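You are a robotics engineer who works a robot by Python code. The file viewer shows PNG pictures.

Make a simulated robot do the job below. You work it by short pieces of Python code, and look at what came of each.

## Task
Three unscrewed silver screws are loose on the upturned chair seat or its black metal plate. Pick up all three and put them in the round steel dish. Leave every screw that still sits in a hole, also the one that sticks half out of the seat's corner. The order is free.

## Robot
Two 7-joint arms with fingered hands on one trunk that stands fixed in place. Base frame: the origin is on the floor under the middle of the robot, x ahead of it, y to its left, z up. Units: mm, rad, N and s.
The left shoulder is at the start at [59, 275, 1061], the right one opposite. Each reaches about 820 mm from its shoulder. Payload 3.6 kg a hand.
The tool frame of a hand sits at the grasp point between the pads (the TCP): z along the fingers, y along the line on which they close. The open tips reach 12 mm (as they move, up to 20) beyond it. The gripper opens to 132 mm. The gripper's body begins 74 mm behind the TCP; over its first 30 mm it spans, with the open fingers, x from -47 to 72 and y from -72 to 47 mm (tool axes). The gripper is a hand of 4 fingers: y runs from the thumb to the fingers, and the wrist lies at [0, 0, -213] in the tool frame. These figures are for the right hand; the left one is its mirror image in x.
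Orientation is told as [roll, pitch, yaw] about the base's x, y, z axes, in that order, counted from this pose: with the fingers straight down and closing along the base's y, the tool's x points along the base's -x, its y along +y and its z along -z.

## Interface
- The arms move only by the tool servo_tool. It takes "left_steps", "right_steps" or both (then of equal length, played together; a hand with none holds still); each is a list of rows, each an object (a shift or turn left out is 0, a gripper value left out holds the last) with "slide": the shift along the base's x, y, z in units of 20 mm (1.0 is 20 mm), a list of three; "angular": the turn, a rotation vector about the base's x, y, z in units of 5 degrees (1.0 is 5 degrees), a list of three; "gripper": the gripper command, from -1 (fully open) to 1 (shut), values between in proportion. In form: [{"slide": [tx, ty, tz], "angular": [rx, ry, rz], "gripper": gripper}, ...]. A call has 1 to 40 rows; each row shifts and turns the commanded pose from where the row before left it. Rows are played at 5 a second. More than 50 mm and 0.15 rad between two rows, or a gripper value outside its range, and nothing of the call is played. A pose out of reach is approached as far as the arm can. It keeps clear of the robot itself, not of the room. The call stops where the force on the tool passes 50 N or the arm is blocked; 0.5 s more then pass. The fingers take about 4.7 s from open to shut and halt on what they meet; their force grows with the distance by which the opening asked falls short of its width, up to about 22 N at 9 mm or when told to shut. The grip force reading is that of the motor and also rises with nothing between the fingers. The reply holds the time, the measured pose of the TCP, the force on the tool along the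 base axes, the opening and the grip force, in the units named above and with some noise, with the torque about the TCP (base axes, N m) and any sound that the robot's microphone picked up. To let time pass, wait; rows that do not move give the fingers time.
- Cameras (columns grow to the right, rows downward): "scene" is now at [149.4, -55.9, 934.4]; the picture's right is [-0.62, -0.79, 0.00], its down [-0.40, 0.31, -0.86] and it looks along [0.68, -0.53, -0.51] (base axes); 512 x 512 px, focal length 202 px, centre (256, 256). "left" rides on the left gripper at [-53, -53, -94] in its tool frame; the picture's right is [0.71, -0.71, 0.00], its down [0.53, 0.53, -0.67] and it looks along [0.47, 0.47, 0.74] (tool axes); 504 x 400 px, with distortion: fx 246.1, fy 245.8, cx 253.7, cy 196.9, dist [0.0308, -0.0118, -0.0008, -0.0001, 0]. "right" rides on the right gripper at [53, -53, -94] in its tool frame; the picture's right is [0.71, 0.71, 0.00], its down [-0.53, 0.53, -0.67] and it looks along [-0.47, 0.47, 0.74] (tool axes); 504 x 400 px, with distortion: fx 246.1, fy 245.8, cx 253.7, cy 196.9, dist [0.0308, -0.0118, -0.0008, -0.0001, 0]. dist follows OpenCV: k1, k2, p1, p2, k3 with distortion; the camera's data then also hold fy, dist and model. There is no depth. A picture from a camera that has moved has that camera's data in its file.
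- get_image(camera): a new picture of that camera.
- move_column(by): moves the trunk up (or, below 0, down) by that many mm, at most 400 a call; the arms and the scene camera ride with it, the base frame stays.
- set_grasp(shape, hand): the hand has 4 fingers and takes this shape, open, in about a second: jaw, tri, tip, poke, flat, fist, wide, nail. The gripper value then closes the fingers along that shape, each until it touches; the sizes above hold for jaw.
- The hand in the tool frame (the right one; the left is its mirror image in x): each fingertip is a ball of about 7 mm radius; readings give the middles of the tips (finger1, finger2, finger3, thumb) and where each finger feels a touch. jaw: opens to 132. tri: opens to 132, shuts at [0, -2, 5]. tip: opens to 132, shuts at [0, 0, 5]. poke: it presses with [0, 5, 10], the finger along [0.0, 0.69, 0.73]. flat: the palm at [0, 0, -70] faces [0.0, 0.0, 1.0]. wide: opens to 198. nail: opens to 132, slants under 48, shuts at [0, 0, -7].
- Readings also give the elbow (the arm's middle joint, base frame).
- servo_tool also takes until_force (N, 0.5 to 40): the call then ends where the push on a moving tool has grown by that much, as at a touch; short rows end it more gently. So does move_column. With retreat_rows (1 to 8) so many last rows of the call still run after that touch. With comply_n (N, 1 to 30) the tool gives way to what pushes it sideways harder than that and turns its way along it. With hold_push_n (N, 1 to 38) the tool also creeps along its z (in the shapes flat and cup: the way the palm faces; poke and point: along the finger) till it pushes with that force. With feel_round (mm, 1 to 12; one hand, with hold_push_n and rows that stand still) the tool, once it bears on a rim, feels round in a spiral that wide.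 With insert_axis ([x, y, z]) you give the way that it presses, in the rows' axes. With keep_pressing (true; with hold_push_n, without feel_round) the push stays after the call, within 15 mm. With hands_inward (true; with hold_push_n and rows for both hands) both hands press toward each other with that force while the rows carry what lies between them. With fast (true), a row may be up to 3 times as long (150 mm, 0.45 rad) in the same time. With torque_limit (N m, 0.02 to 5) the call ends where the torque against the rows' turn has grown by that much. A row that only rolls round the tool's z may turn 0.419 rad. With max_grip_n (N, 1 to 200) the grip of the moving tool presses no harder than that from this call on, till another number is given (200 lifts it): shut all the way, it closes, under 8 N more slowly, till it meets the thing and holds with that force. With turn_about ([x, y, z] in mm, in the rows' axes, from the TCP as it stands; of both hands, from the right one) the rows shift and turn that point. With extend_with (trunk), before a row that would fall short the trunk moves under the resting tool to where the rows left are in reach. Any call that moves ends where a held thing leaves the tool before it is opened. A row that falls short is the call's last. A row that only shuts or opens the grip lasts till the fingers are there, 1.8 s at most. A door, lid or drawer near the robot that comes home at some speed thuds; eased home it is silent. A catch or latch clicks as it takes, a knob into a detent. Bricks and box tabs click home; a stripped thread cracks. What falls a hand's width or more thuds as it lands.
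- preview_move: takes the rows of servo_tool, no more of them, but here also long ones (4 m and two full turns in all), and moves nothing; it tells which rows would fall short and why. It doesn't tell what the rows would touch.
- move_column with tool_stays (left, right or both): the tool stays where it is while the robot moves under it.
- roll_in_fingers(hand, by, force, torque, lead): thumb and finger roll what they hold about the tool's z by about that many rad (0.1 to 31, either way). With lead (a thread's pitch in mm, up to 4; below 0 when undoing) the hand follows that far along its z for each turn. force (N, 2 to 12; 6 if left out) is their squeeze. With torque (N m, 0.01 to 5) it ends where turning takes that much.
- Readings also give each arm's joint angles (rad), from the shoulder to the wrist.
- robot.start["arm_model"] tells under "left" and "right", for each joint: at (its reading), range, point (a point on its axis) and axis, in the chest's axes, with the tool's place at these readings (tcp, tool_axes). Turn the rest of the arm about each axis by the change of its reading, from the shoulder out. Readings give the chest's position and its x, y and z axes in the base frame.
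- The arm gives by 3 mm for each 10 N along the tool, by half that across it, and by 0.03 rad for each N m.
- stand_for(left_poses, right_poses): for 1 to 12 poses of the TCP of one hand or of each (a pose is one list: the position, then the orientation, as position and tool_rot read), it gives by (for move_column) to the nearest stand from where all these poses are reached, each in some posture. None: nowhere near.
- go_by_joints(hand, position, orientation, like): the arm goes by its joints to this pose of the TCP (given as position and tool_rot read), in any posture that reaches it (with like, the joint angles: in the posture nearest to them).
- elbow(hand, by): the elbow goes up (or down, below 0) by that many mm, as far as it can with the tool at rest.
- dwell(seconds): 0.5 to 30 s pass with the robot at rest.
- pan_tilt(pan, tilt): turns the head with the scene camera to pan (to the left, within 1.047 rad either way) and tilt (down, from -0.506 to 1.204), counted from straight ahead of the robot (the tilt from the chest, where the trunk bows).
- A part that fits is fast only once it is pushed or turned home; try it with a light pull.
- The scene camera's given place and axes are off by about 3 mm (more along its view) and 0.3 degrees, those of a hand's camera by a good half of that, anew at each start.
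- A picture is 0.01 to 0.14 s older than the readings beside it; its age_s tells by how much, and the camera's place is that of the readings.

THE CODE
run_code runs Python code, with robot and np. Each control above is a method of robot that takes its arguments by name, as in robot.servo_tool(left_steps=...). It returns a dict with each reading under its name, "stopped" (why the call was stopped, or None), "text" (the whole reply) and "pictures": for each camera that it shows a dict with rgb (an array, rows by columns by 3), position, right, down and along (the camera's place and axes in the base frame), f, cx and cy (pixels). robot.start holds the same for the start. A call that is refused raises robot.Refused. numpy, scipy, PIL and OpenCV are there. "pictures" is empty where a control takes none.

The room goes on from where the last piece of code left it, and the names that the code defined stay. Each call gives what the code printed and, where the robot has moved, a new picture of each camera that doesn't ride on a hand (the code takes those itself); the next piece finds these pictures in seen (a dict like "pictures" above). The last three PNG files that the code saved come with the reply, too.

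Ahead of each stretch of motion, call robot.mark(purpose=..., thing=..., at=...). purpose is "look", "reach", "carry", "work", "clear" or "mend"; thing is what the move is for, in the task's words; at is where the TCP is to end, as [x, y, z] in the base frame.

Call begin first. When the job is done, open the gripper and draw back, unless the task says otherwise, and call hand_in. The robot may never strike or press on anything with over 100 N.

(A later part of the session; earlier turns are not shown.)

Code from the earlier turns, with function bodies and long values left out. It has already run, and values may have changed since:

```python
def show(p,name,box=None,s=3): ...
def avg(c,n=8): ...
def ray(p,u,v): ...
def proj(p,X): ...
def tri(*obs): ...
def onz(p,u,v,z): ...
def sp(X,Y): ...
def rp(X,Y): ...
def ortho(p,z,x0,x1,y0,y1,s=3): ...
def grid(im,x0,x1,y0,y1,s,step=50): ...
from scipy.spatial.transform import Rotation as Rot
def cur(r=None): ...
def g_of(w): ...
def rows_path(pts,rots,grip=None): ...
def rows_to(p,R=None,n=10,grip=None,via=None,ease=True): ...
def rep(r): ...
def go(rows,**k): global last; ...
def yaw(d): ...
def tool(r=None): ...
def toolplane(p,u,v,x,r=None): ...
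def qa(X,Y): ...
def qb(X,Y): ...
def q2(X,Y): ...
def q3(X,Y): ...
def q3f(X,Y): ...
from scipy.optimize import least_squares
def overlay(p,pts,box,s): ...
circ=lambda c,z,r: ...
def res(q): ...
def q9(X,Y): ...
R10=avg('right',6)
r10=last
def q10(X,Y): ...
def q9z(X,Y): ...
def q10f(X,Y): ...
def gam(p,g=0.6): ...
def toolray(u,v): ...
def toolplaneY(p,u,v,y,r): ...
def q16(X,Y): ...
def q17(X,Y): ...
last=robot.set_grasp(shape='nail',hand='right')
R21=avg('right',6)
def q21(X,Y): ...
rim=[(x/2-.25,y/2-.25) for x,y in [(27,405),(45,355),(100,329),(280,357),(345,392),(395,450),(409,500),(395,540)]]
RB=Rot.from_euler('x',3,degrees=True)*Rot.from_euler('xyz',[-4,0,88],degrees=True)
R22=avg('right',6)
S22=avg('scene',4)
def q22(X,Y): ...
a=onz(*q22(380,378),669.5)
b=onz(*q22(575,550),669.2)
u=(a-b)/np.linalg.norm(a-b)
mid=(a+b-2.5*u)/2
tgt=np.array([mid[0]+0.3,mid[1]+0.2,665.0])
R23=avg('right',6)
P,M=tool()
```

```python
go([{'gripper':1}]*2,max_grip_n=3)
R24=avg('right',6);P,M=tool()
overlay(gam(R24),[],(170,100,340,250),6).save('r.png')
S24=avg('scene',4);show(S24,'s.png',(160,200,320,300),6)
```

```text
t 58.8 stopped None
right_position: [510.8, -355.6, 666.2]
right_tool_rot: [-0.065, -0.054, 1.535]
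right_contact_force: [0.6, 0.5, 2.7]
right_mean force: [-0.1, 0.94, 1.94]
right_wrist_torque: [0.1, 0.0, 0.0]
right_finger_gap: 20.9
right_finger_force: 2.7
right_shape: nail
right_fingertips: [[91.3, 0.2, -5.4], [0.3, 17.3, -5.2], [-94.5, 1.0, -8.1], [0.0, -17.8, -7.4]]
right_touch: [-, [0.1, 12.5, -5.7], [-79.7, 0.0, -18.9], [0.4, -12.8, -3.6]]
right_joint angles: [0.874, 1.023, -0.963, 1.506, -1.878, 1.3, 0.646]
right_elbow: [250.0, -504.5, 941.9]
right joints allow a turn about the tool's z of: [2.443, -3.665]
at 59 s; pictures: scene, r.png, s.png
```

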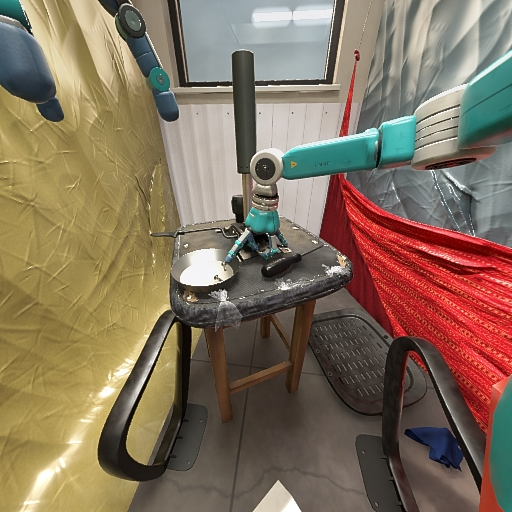

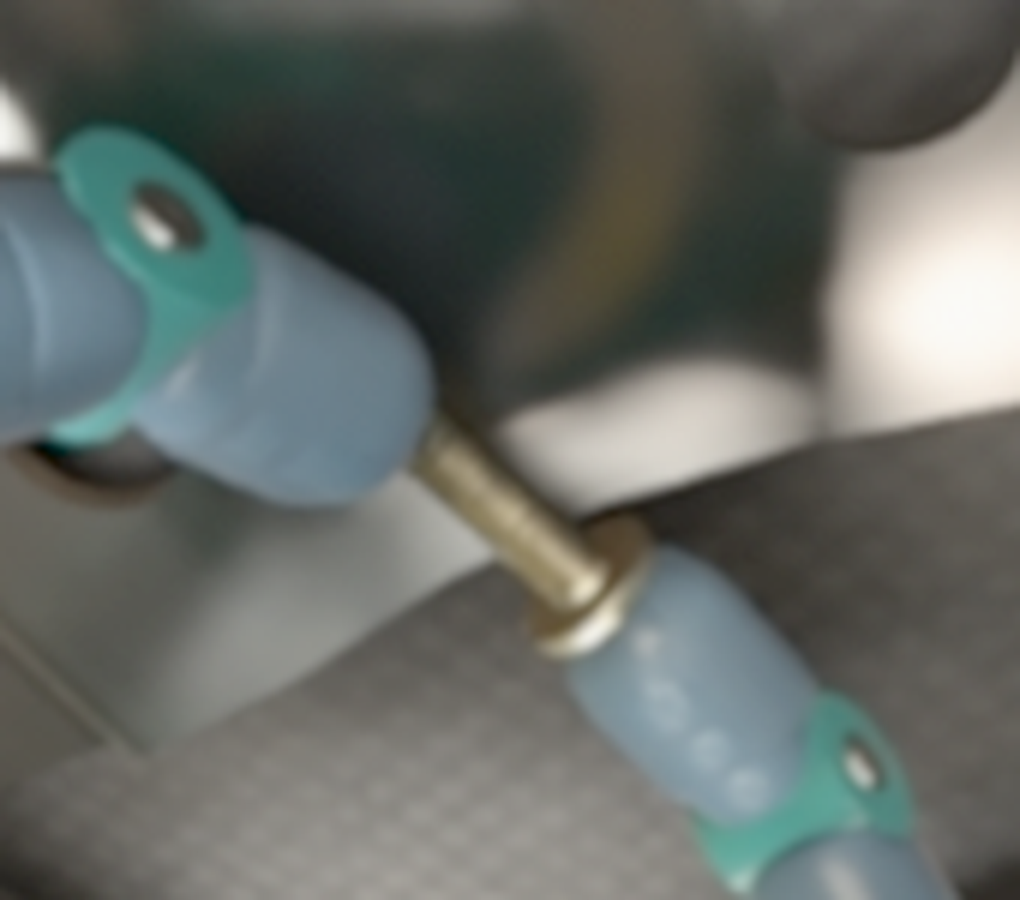

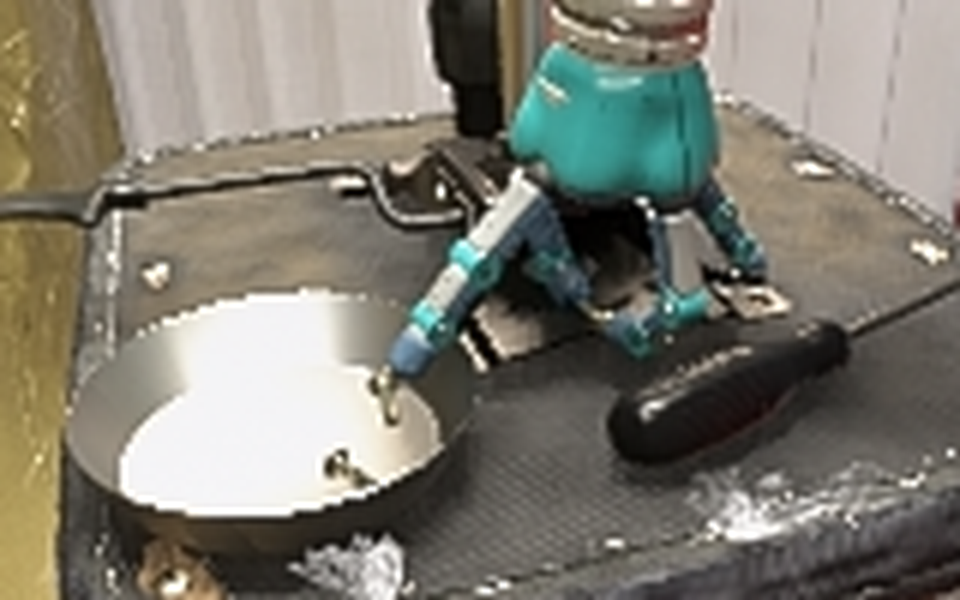

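```python
robot.mark(purpose='carry',thing='third loose silver screw',at=[510,-355,701])
go([{'slide':[0,0,s/20]} for s in (4,7,8,8,8)])
R25=avg('right',4);show(R25,'r.png',None,2)
```

```text
t 60.4 stopped None
right_position: [508.7, -355.3, 700.1]
right_tool_rot: [-0.067, -0.049, 1.534]
right_contact_force: [0.2, -0.5, -0.4]
right_wrist_torque: [0.03, -0.02, -0.02]
right_finger_gap: 20.1
right_finger_force: 3.2
right_shape: nail
right_fingertips: [[87.7, 0.2, -1.6], [-0.2, 16.2, -6.4], [-86.8, -0.4, -3.7], [0.1, -17.5, -6.7]]
right_touch: [-, [-0.7, 11.5, -3.6], -, [-1.3, -14.0, -1.0]]
right_joint angles: [0.908, 1.07, -0.939, 1.567, -1.84, 1.361, 0.67]
right_elbow: [248.1, -509.1, 960.5]
right joints allow a turn about the tool's z of: [2.793, -3.665]
at 60 s; pictures: scene, r.png
```

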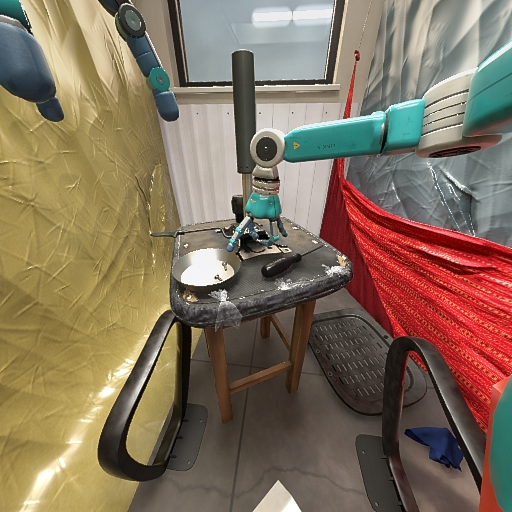

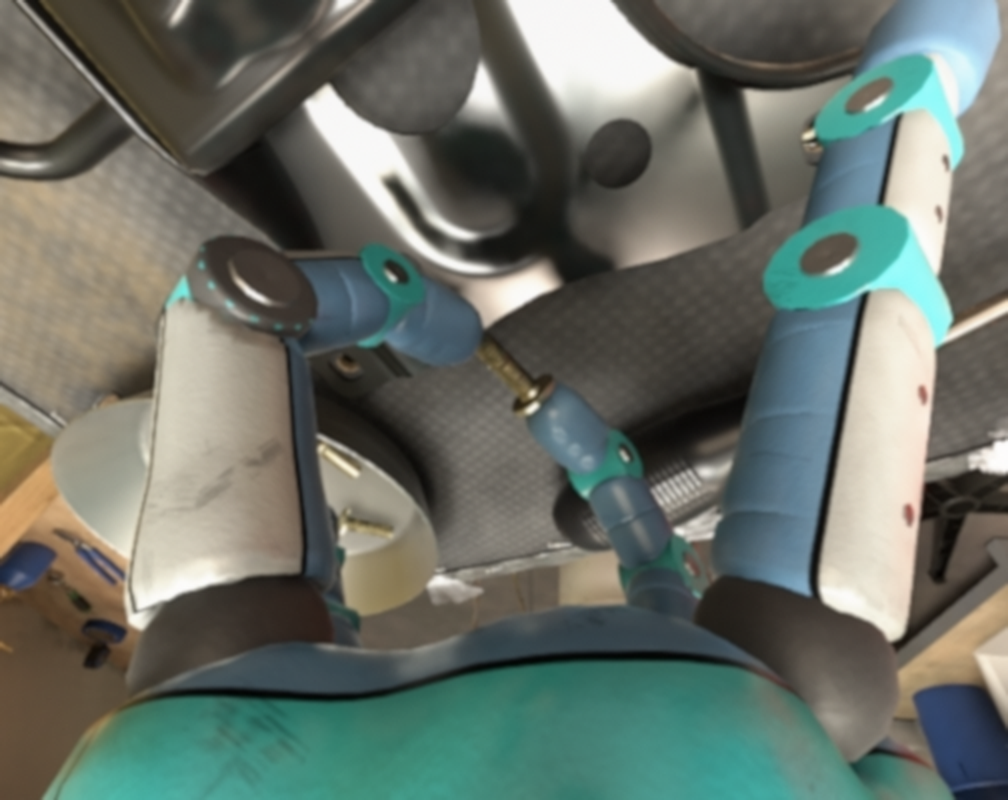

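```python
rim=[(x/2-.25,y/2-.25) for x,y in [(50,460),(75,420),(130,400),(320,433),(380,470),(425,520),(439,560),(420,595),(370,613),(80,530),(125,583)]]
f=least_squares(lambda q:[np.linalg.norm(onz(R25,u,v,689.2)[:2]-q[:2])-75 for u,v in rim],[515,-204]);print(f.x,f.fun.round(1));dc=f.x
for px in [(360,473),(325,452),(343,520),(392,533)]: print(onz(R25,px[0]/2,px[1]/2,666).round())
```

```text
[ 516.33465069 -203.57875254] [-1.8 -0.3  2.   5.8  5.1  3.5  3.7  2.2 -2.1  0.5 18.8]
[ 497. -245.  666.]
[ 514. -246.  666.]
[ 484. -208.  666.]
[ 462. -218.  666.]
at 60 s; pictures: none, as the robot has not moved
```

```python
f=least_squares(lambda q:[np.linalg.norm(onz(R25,u,v,689.2)[:2]-q[:2])-75 for u,v in rim[:-1]],[515,-204]);dc=f.x;print(dc,f.fun.round(1))
tgt=np.array([dc[0]+1,dc[1]+36,678])
robot.mark(purpose='carry',thing='third silver screw to the round steel dish',at=tgt.round().tolist())
RD=Rot.from_euler('x',-5,degrees=True)*Rot.from_euler('xyz',[-1,0,88],degrees=True)
go(rows_to(tgt,RD,18,via=[[508,-345,735],[512,-260,735],tgt+[0,0,65],tgt+[0,0,30]]))
R26=avg('right',4);show(R26,'r.png',None,2)
```

```text
[ 516.00134986 -207.88473284] [-0.9 -1.2 -0.3  1.6  0.8 -0.3  0.9  1.  -1.2  3.8]
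t 64.4 stopped None
right_position: [516.6, -171.6, 679.0]
right_tool_rot: [-0.02, 0.086, 1.533]
right_contact_force: [-0.8, -0.6, -0.8]
right_wrist_torque: [0.0, 0.0, 0.03]
right_finger_gap: 20.5
right_finger_force: 3.4
right_shape: nail
right_fingertips: [[87.7, 0.2, -1.6], [-0.2, 16.2, -6.4], [-85.6, 0.0, -2.2], [0.2, -17.7, -7.1]]
right_touch: [-, [-0.2, 10.9, -4.3], -, [-0.4, -14.7, -1.0]]
right_joint angles: [1.129, 0.592, -1.127, 1.398, -2.011, 1.543, 1.018]
right_elbow: [331.6, -377.5, 927.2]
right joints allow a turn about the tool's z of: [2.443, -4.014]
at 64 s; pictures: scene, r.png
```

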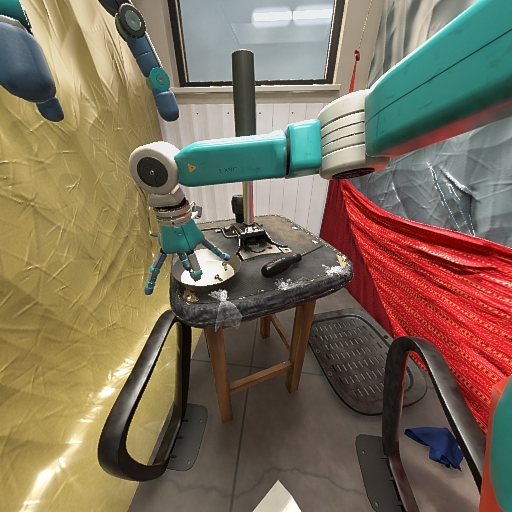

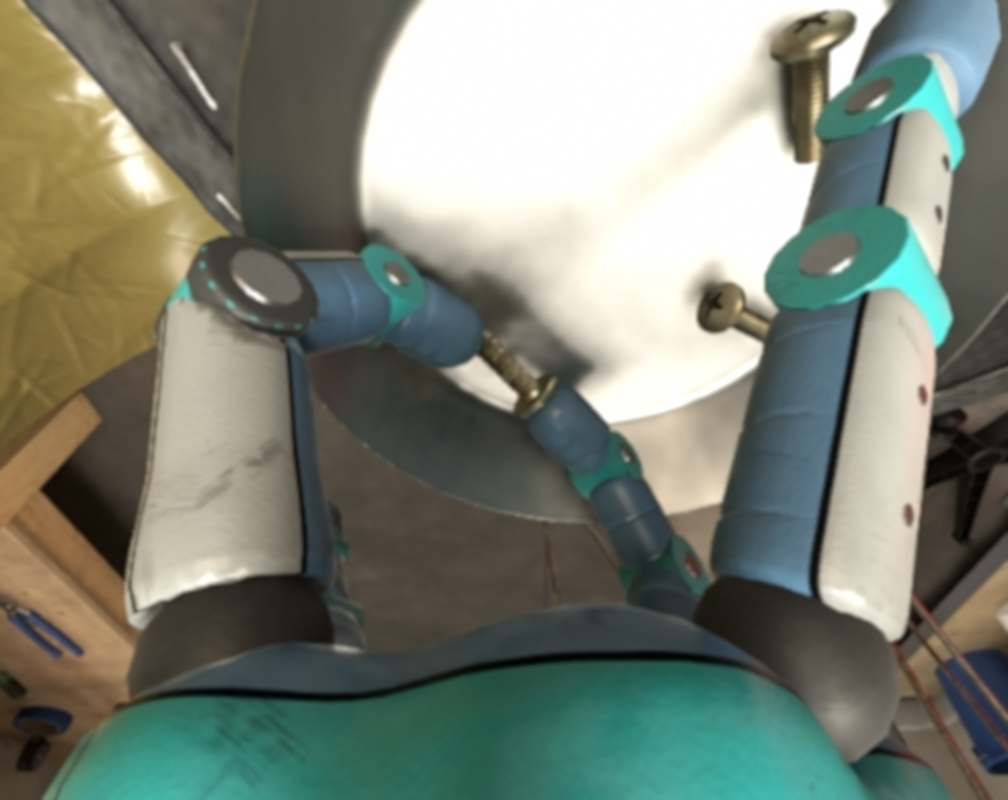

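```python
robot.mark(purpose='clear',thing='third screw in the round steel dish',at=[420,-310,840])
rows=rows_to([420,-310,840],yaw(80),18,via=[[517,-172,760],[490,-215,810]])
for d in rows[5:]: d['gripper']=-1
go([{'gripper':g_of(34)}]*2+rows)
R27=avg('right',6);show(R27,'r.png',None,2)
S27=avg('scene',8);show(S27,'s.png',(140,180,370,340),5)
```

```text
t 69.6 stopped None
right_position: [420.8, -309.5, 840.3]
right_tool_rot: [0.001, -0.006, 1.405]
right_contact_force: [0.3, -0.4, -0.6]
right_wrist_torque: [0.01, 0.01, -0.01]
right_finger_gap: 131.1
right_finger_force: 0.1
right_shape: nail
right_fingertips: [[94.9, -0.4, -8.2], [0.4, 72.2, 5.0], [-91.4, 0.9, -5.4], [0.3, -72.8, 5.0]]
right_joint angles: [1.023, 1.232, -0.782, 2.035, -1.614, 1.703, 1.154]
right_elbow: [235.4, -534.3, 1016.9]
right joints allow a turn about the tool's z of: [1.745, -4.014]
at 70 s; pictures: scene, r.png, s.png
```

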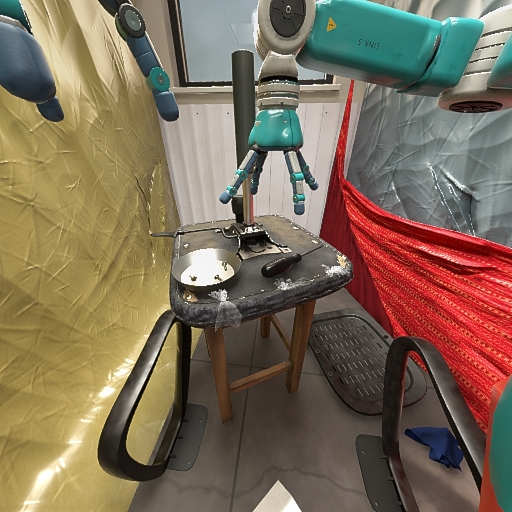

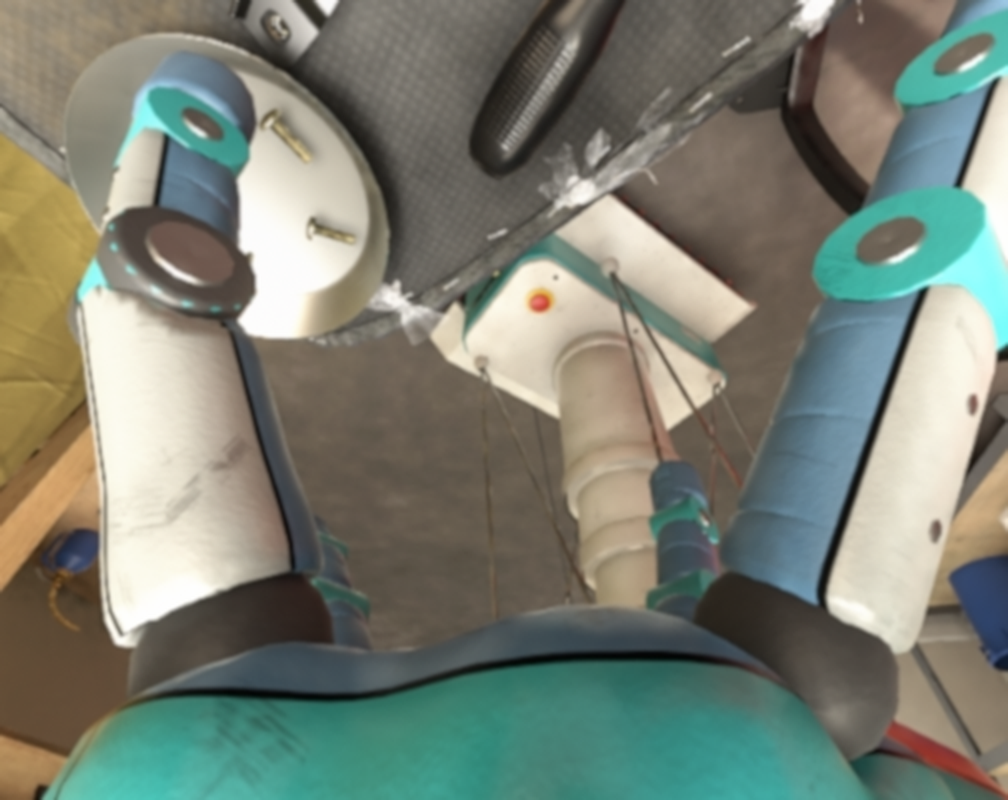

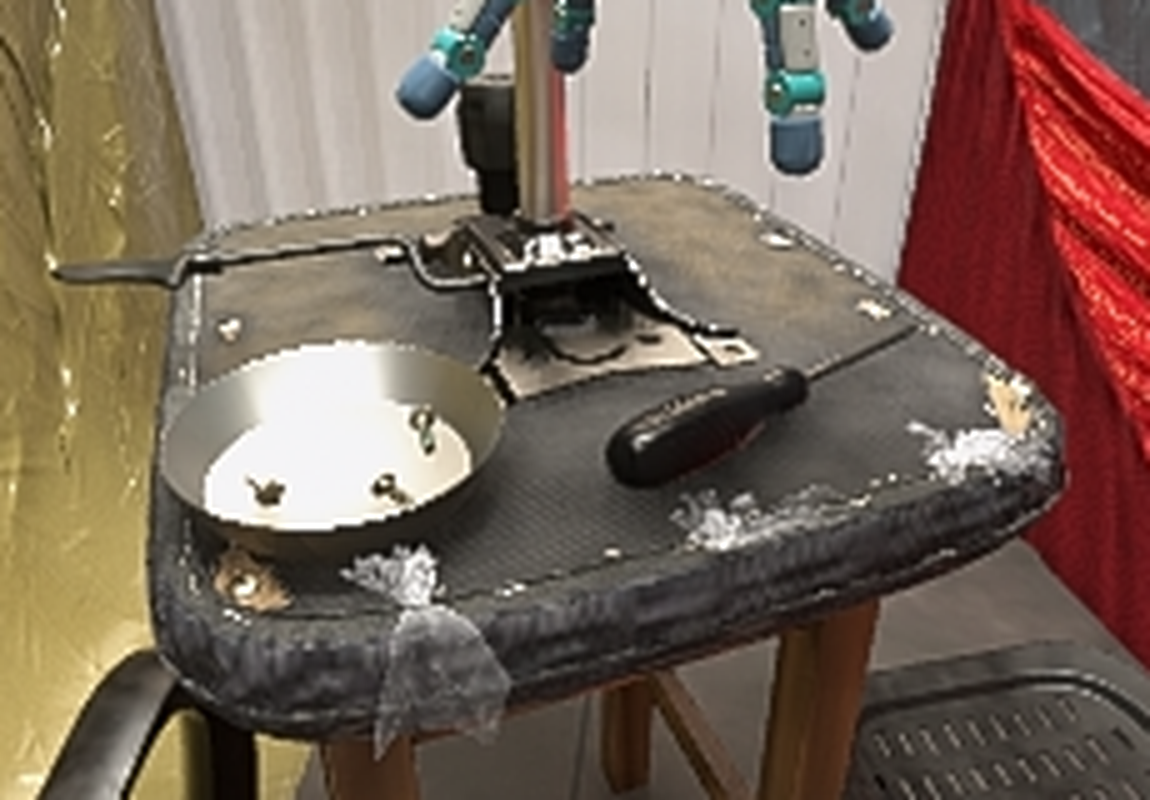

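Request:
hand_in()

```text
Handed in.
```

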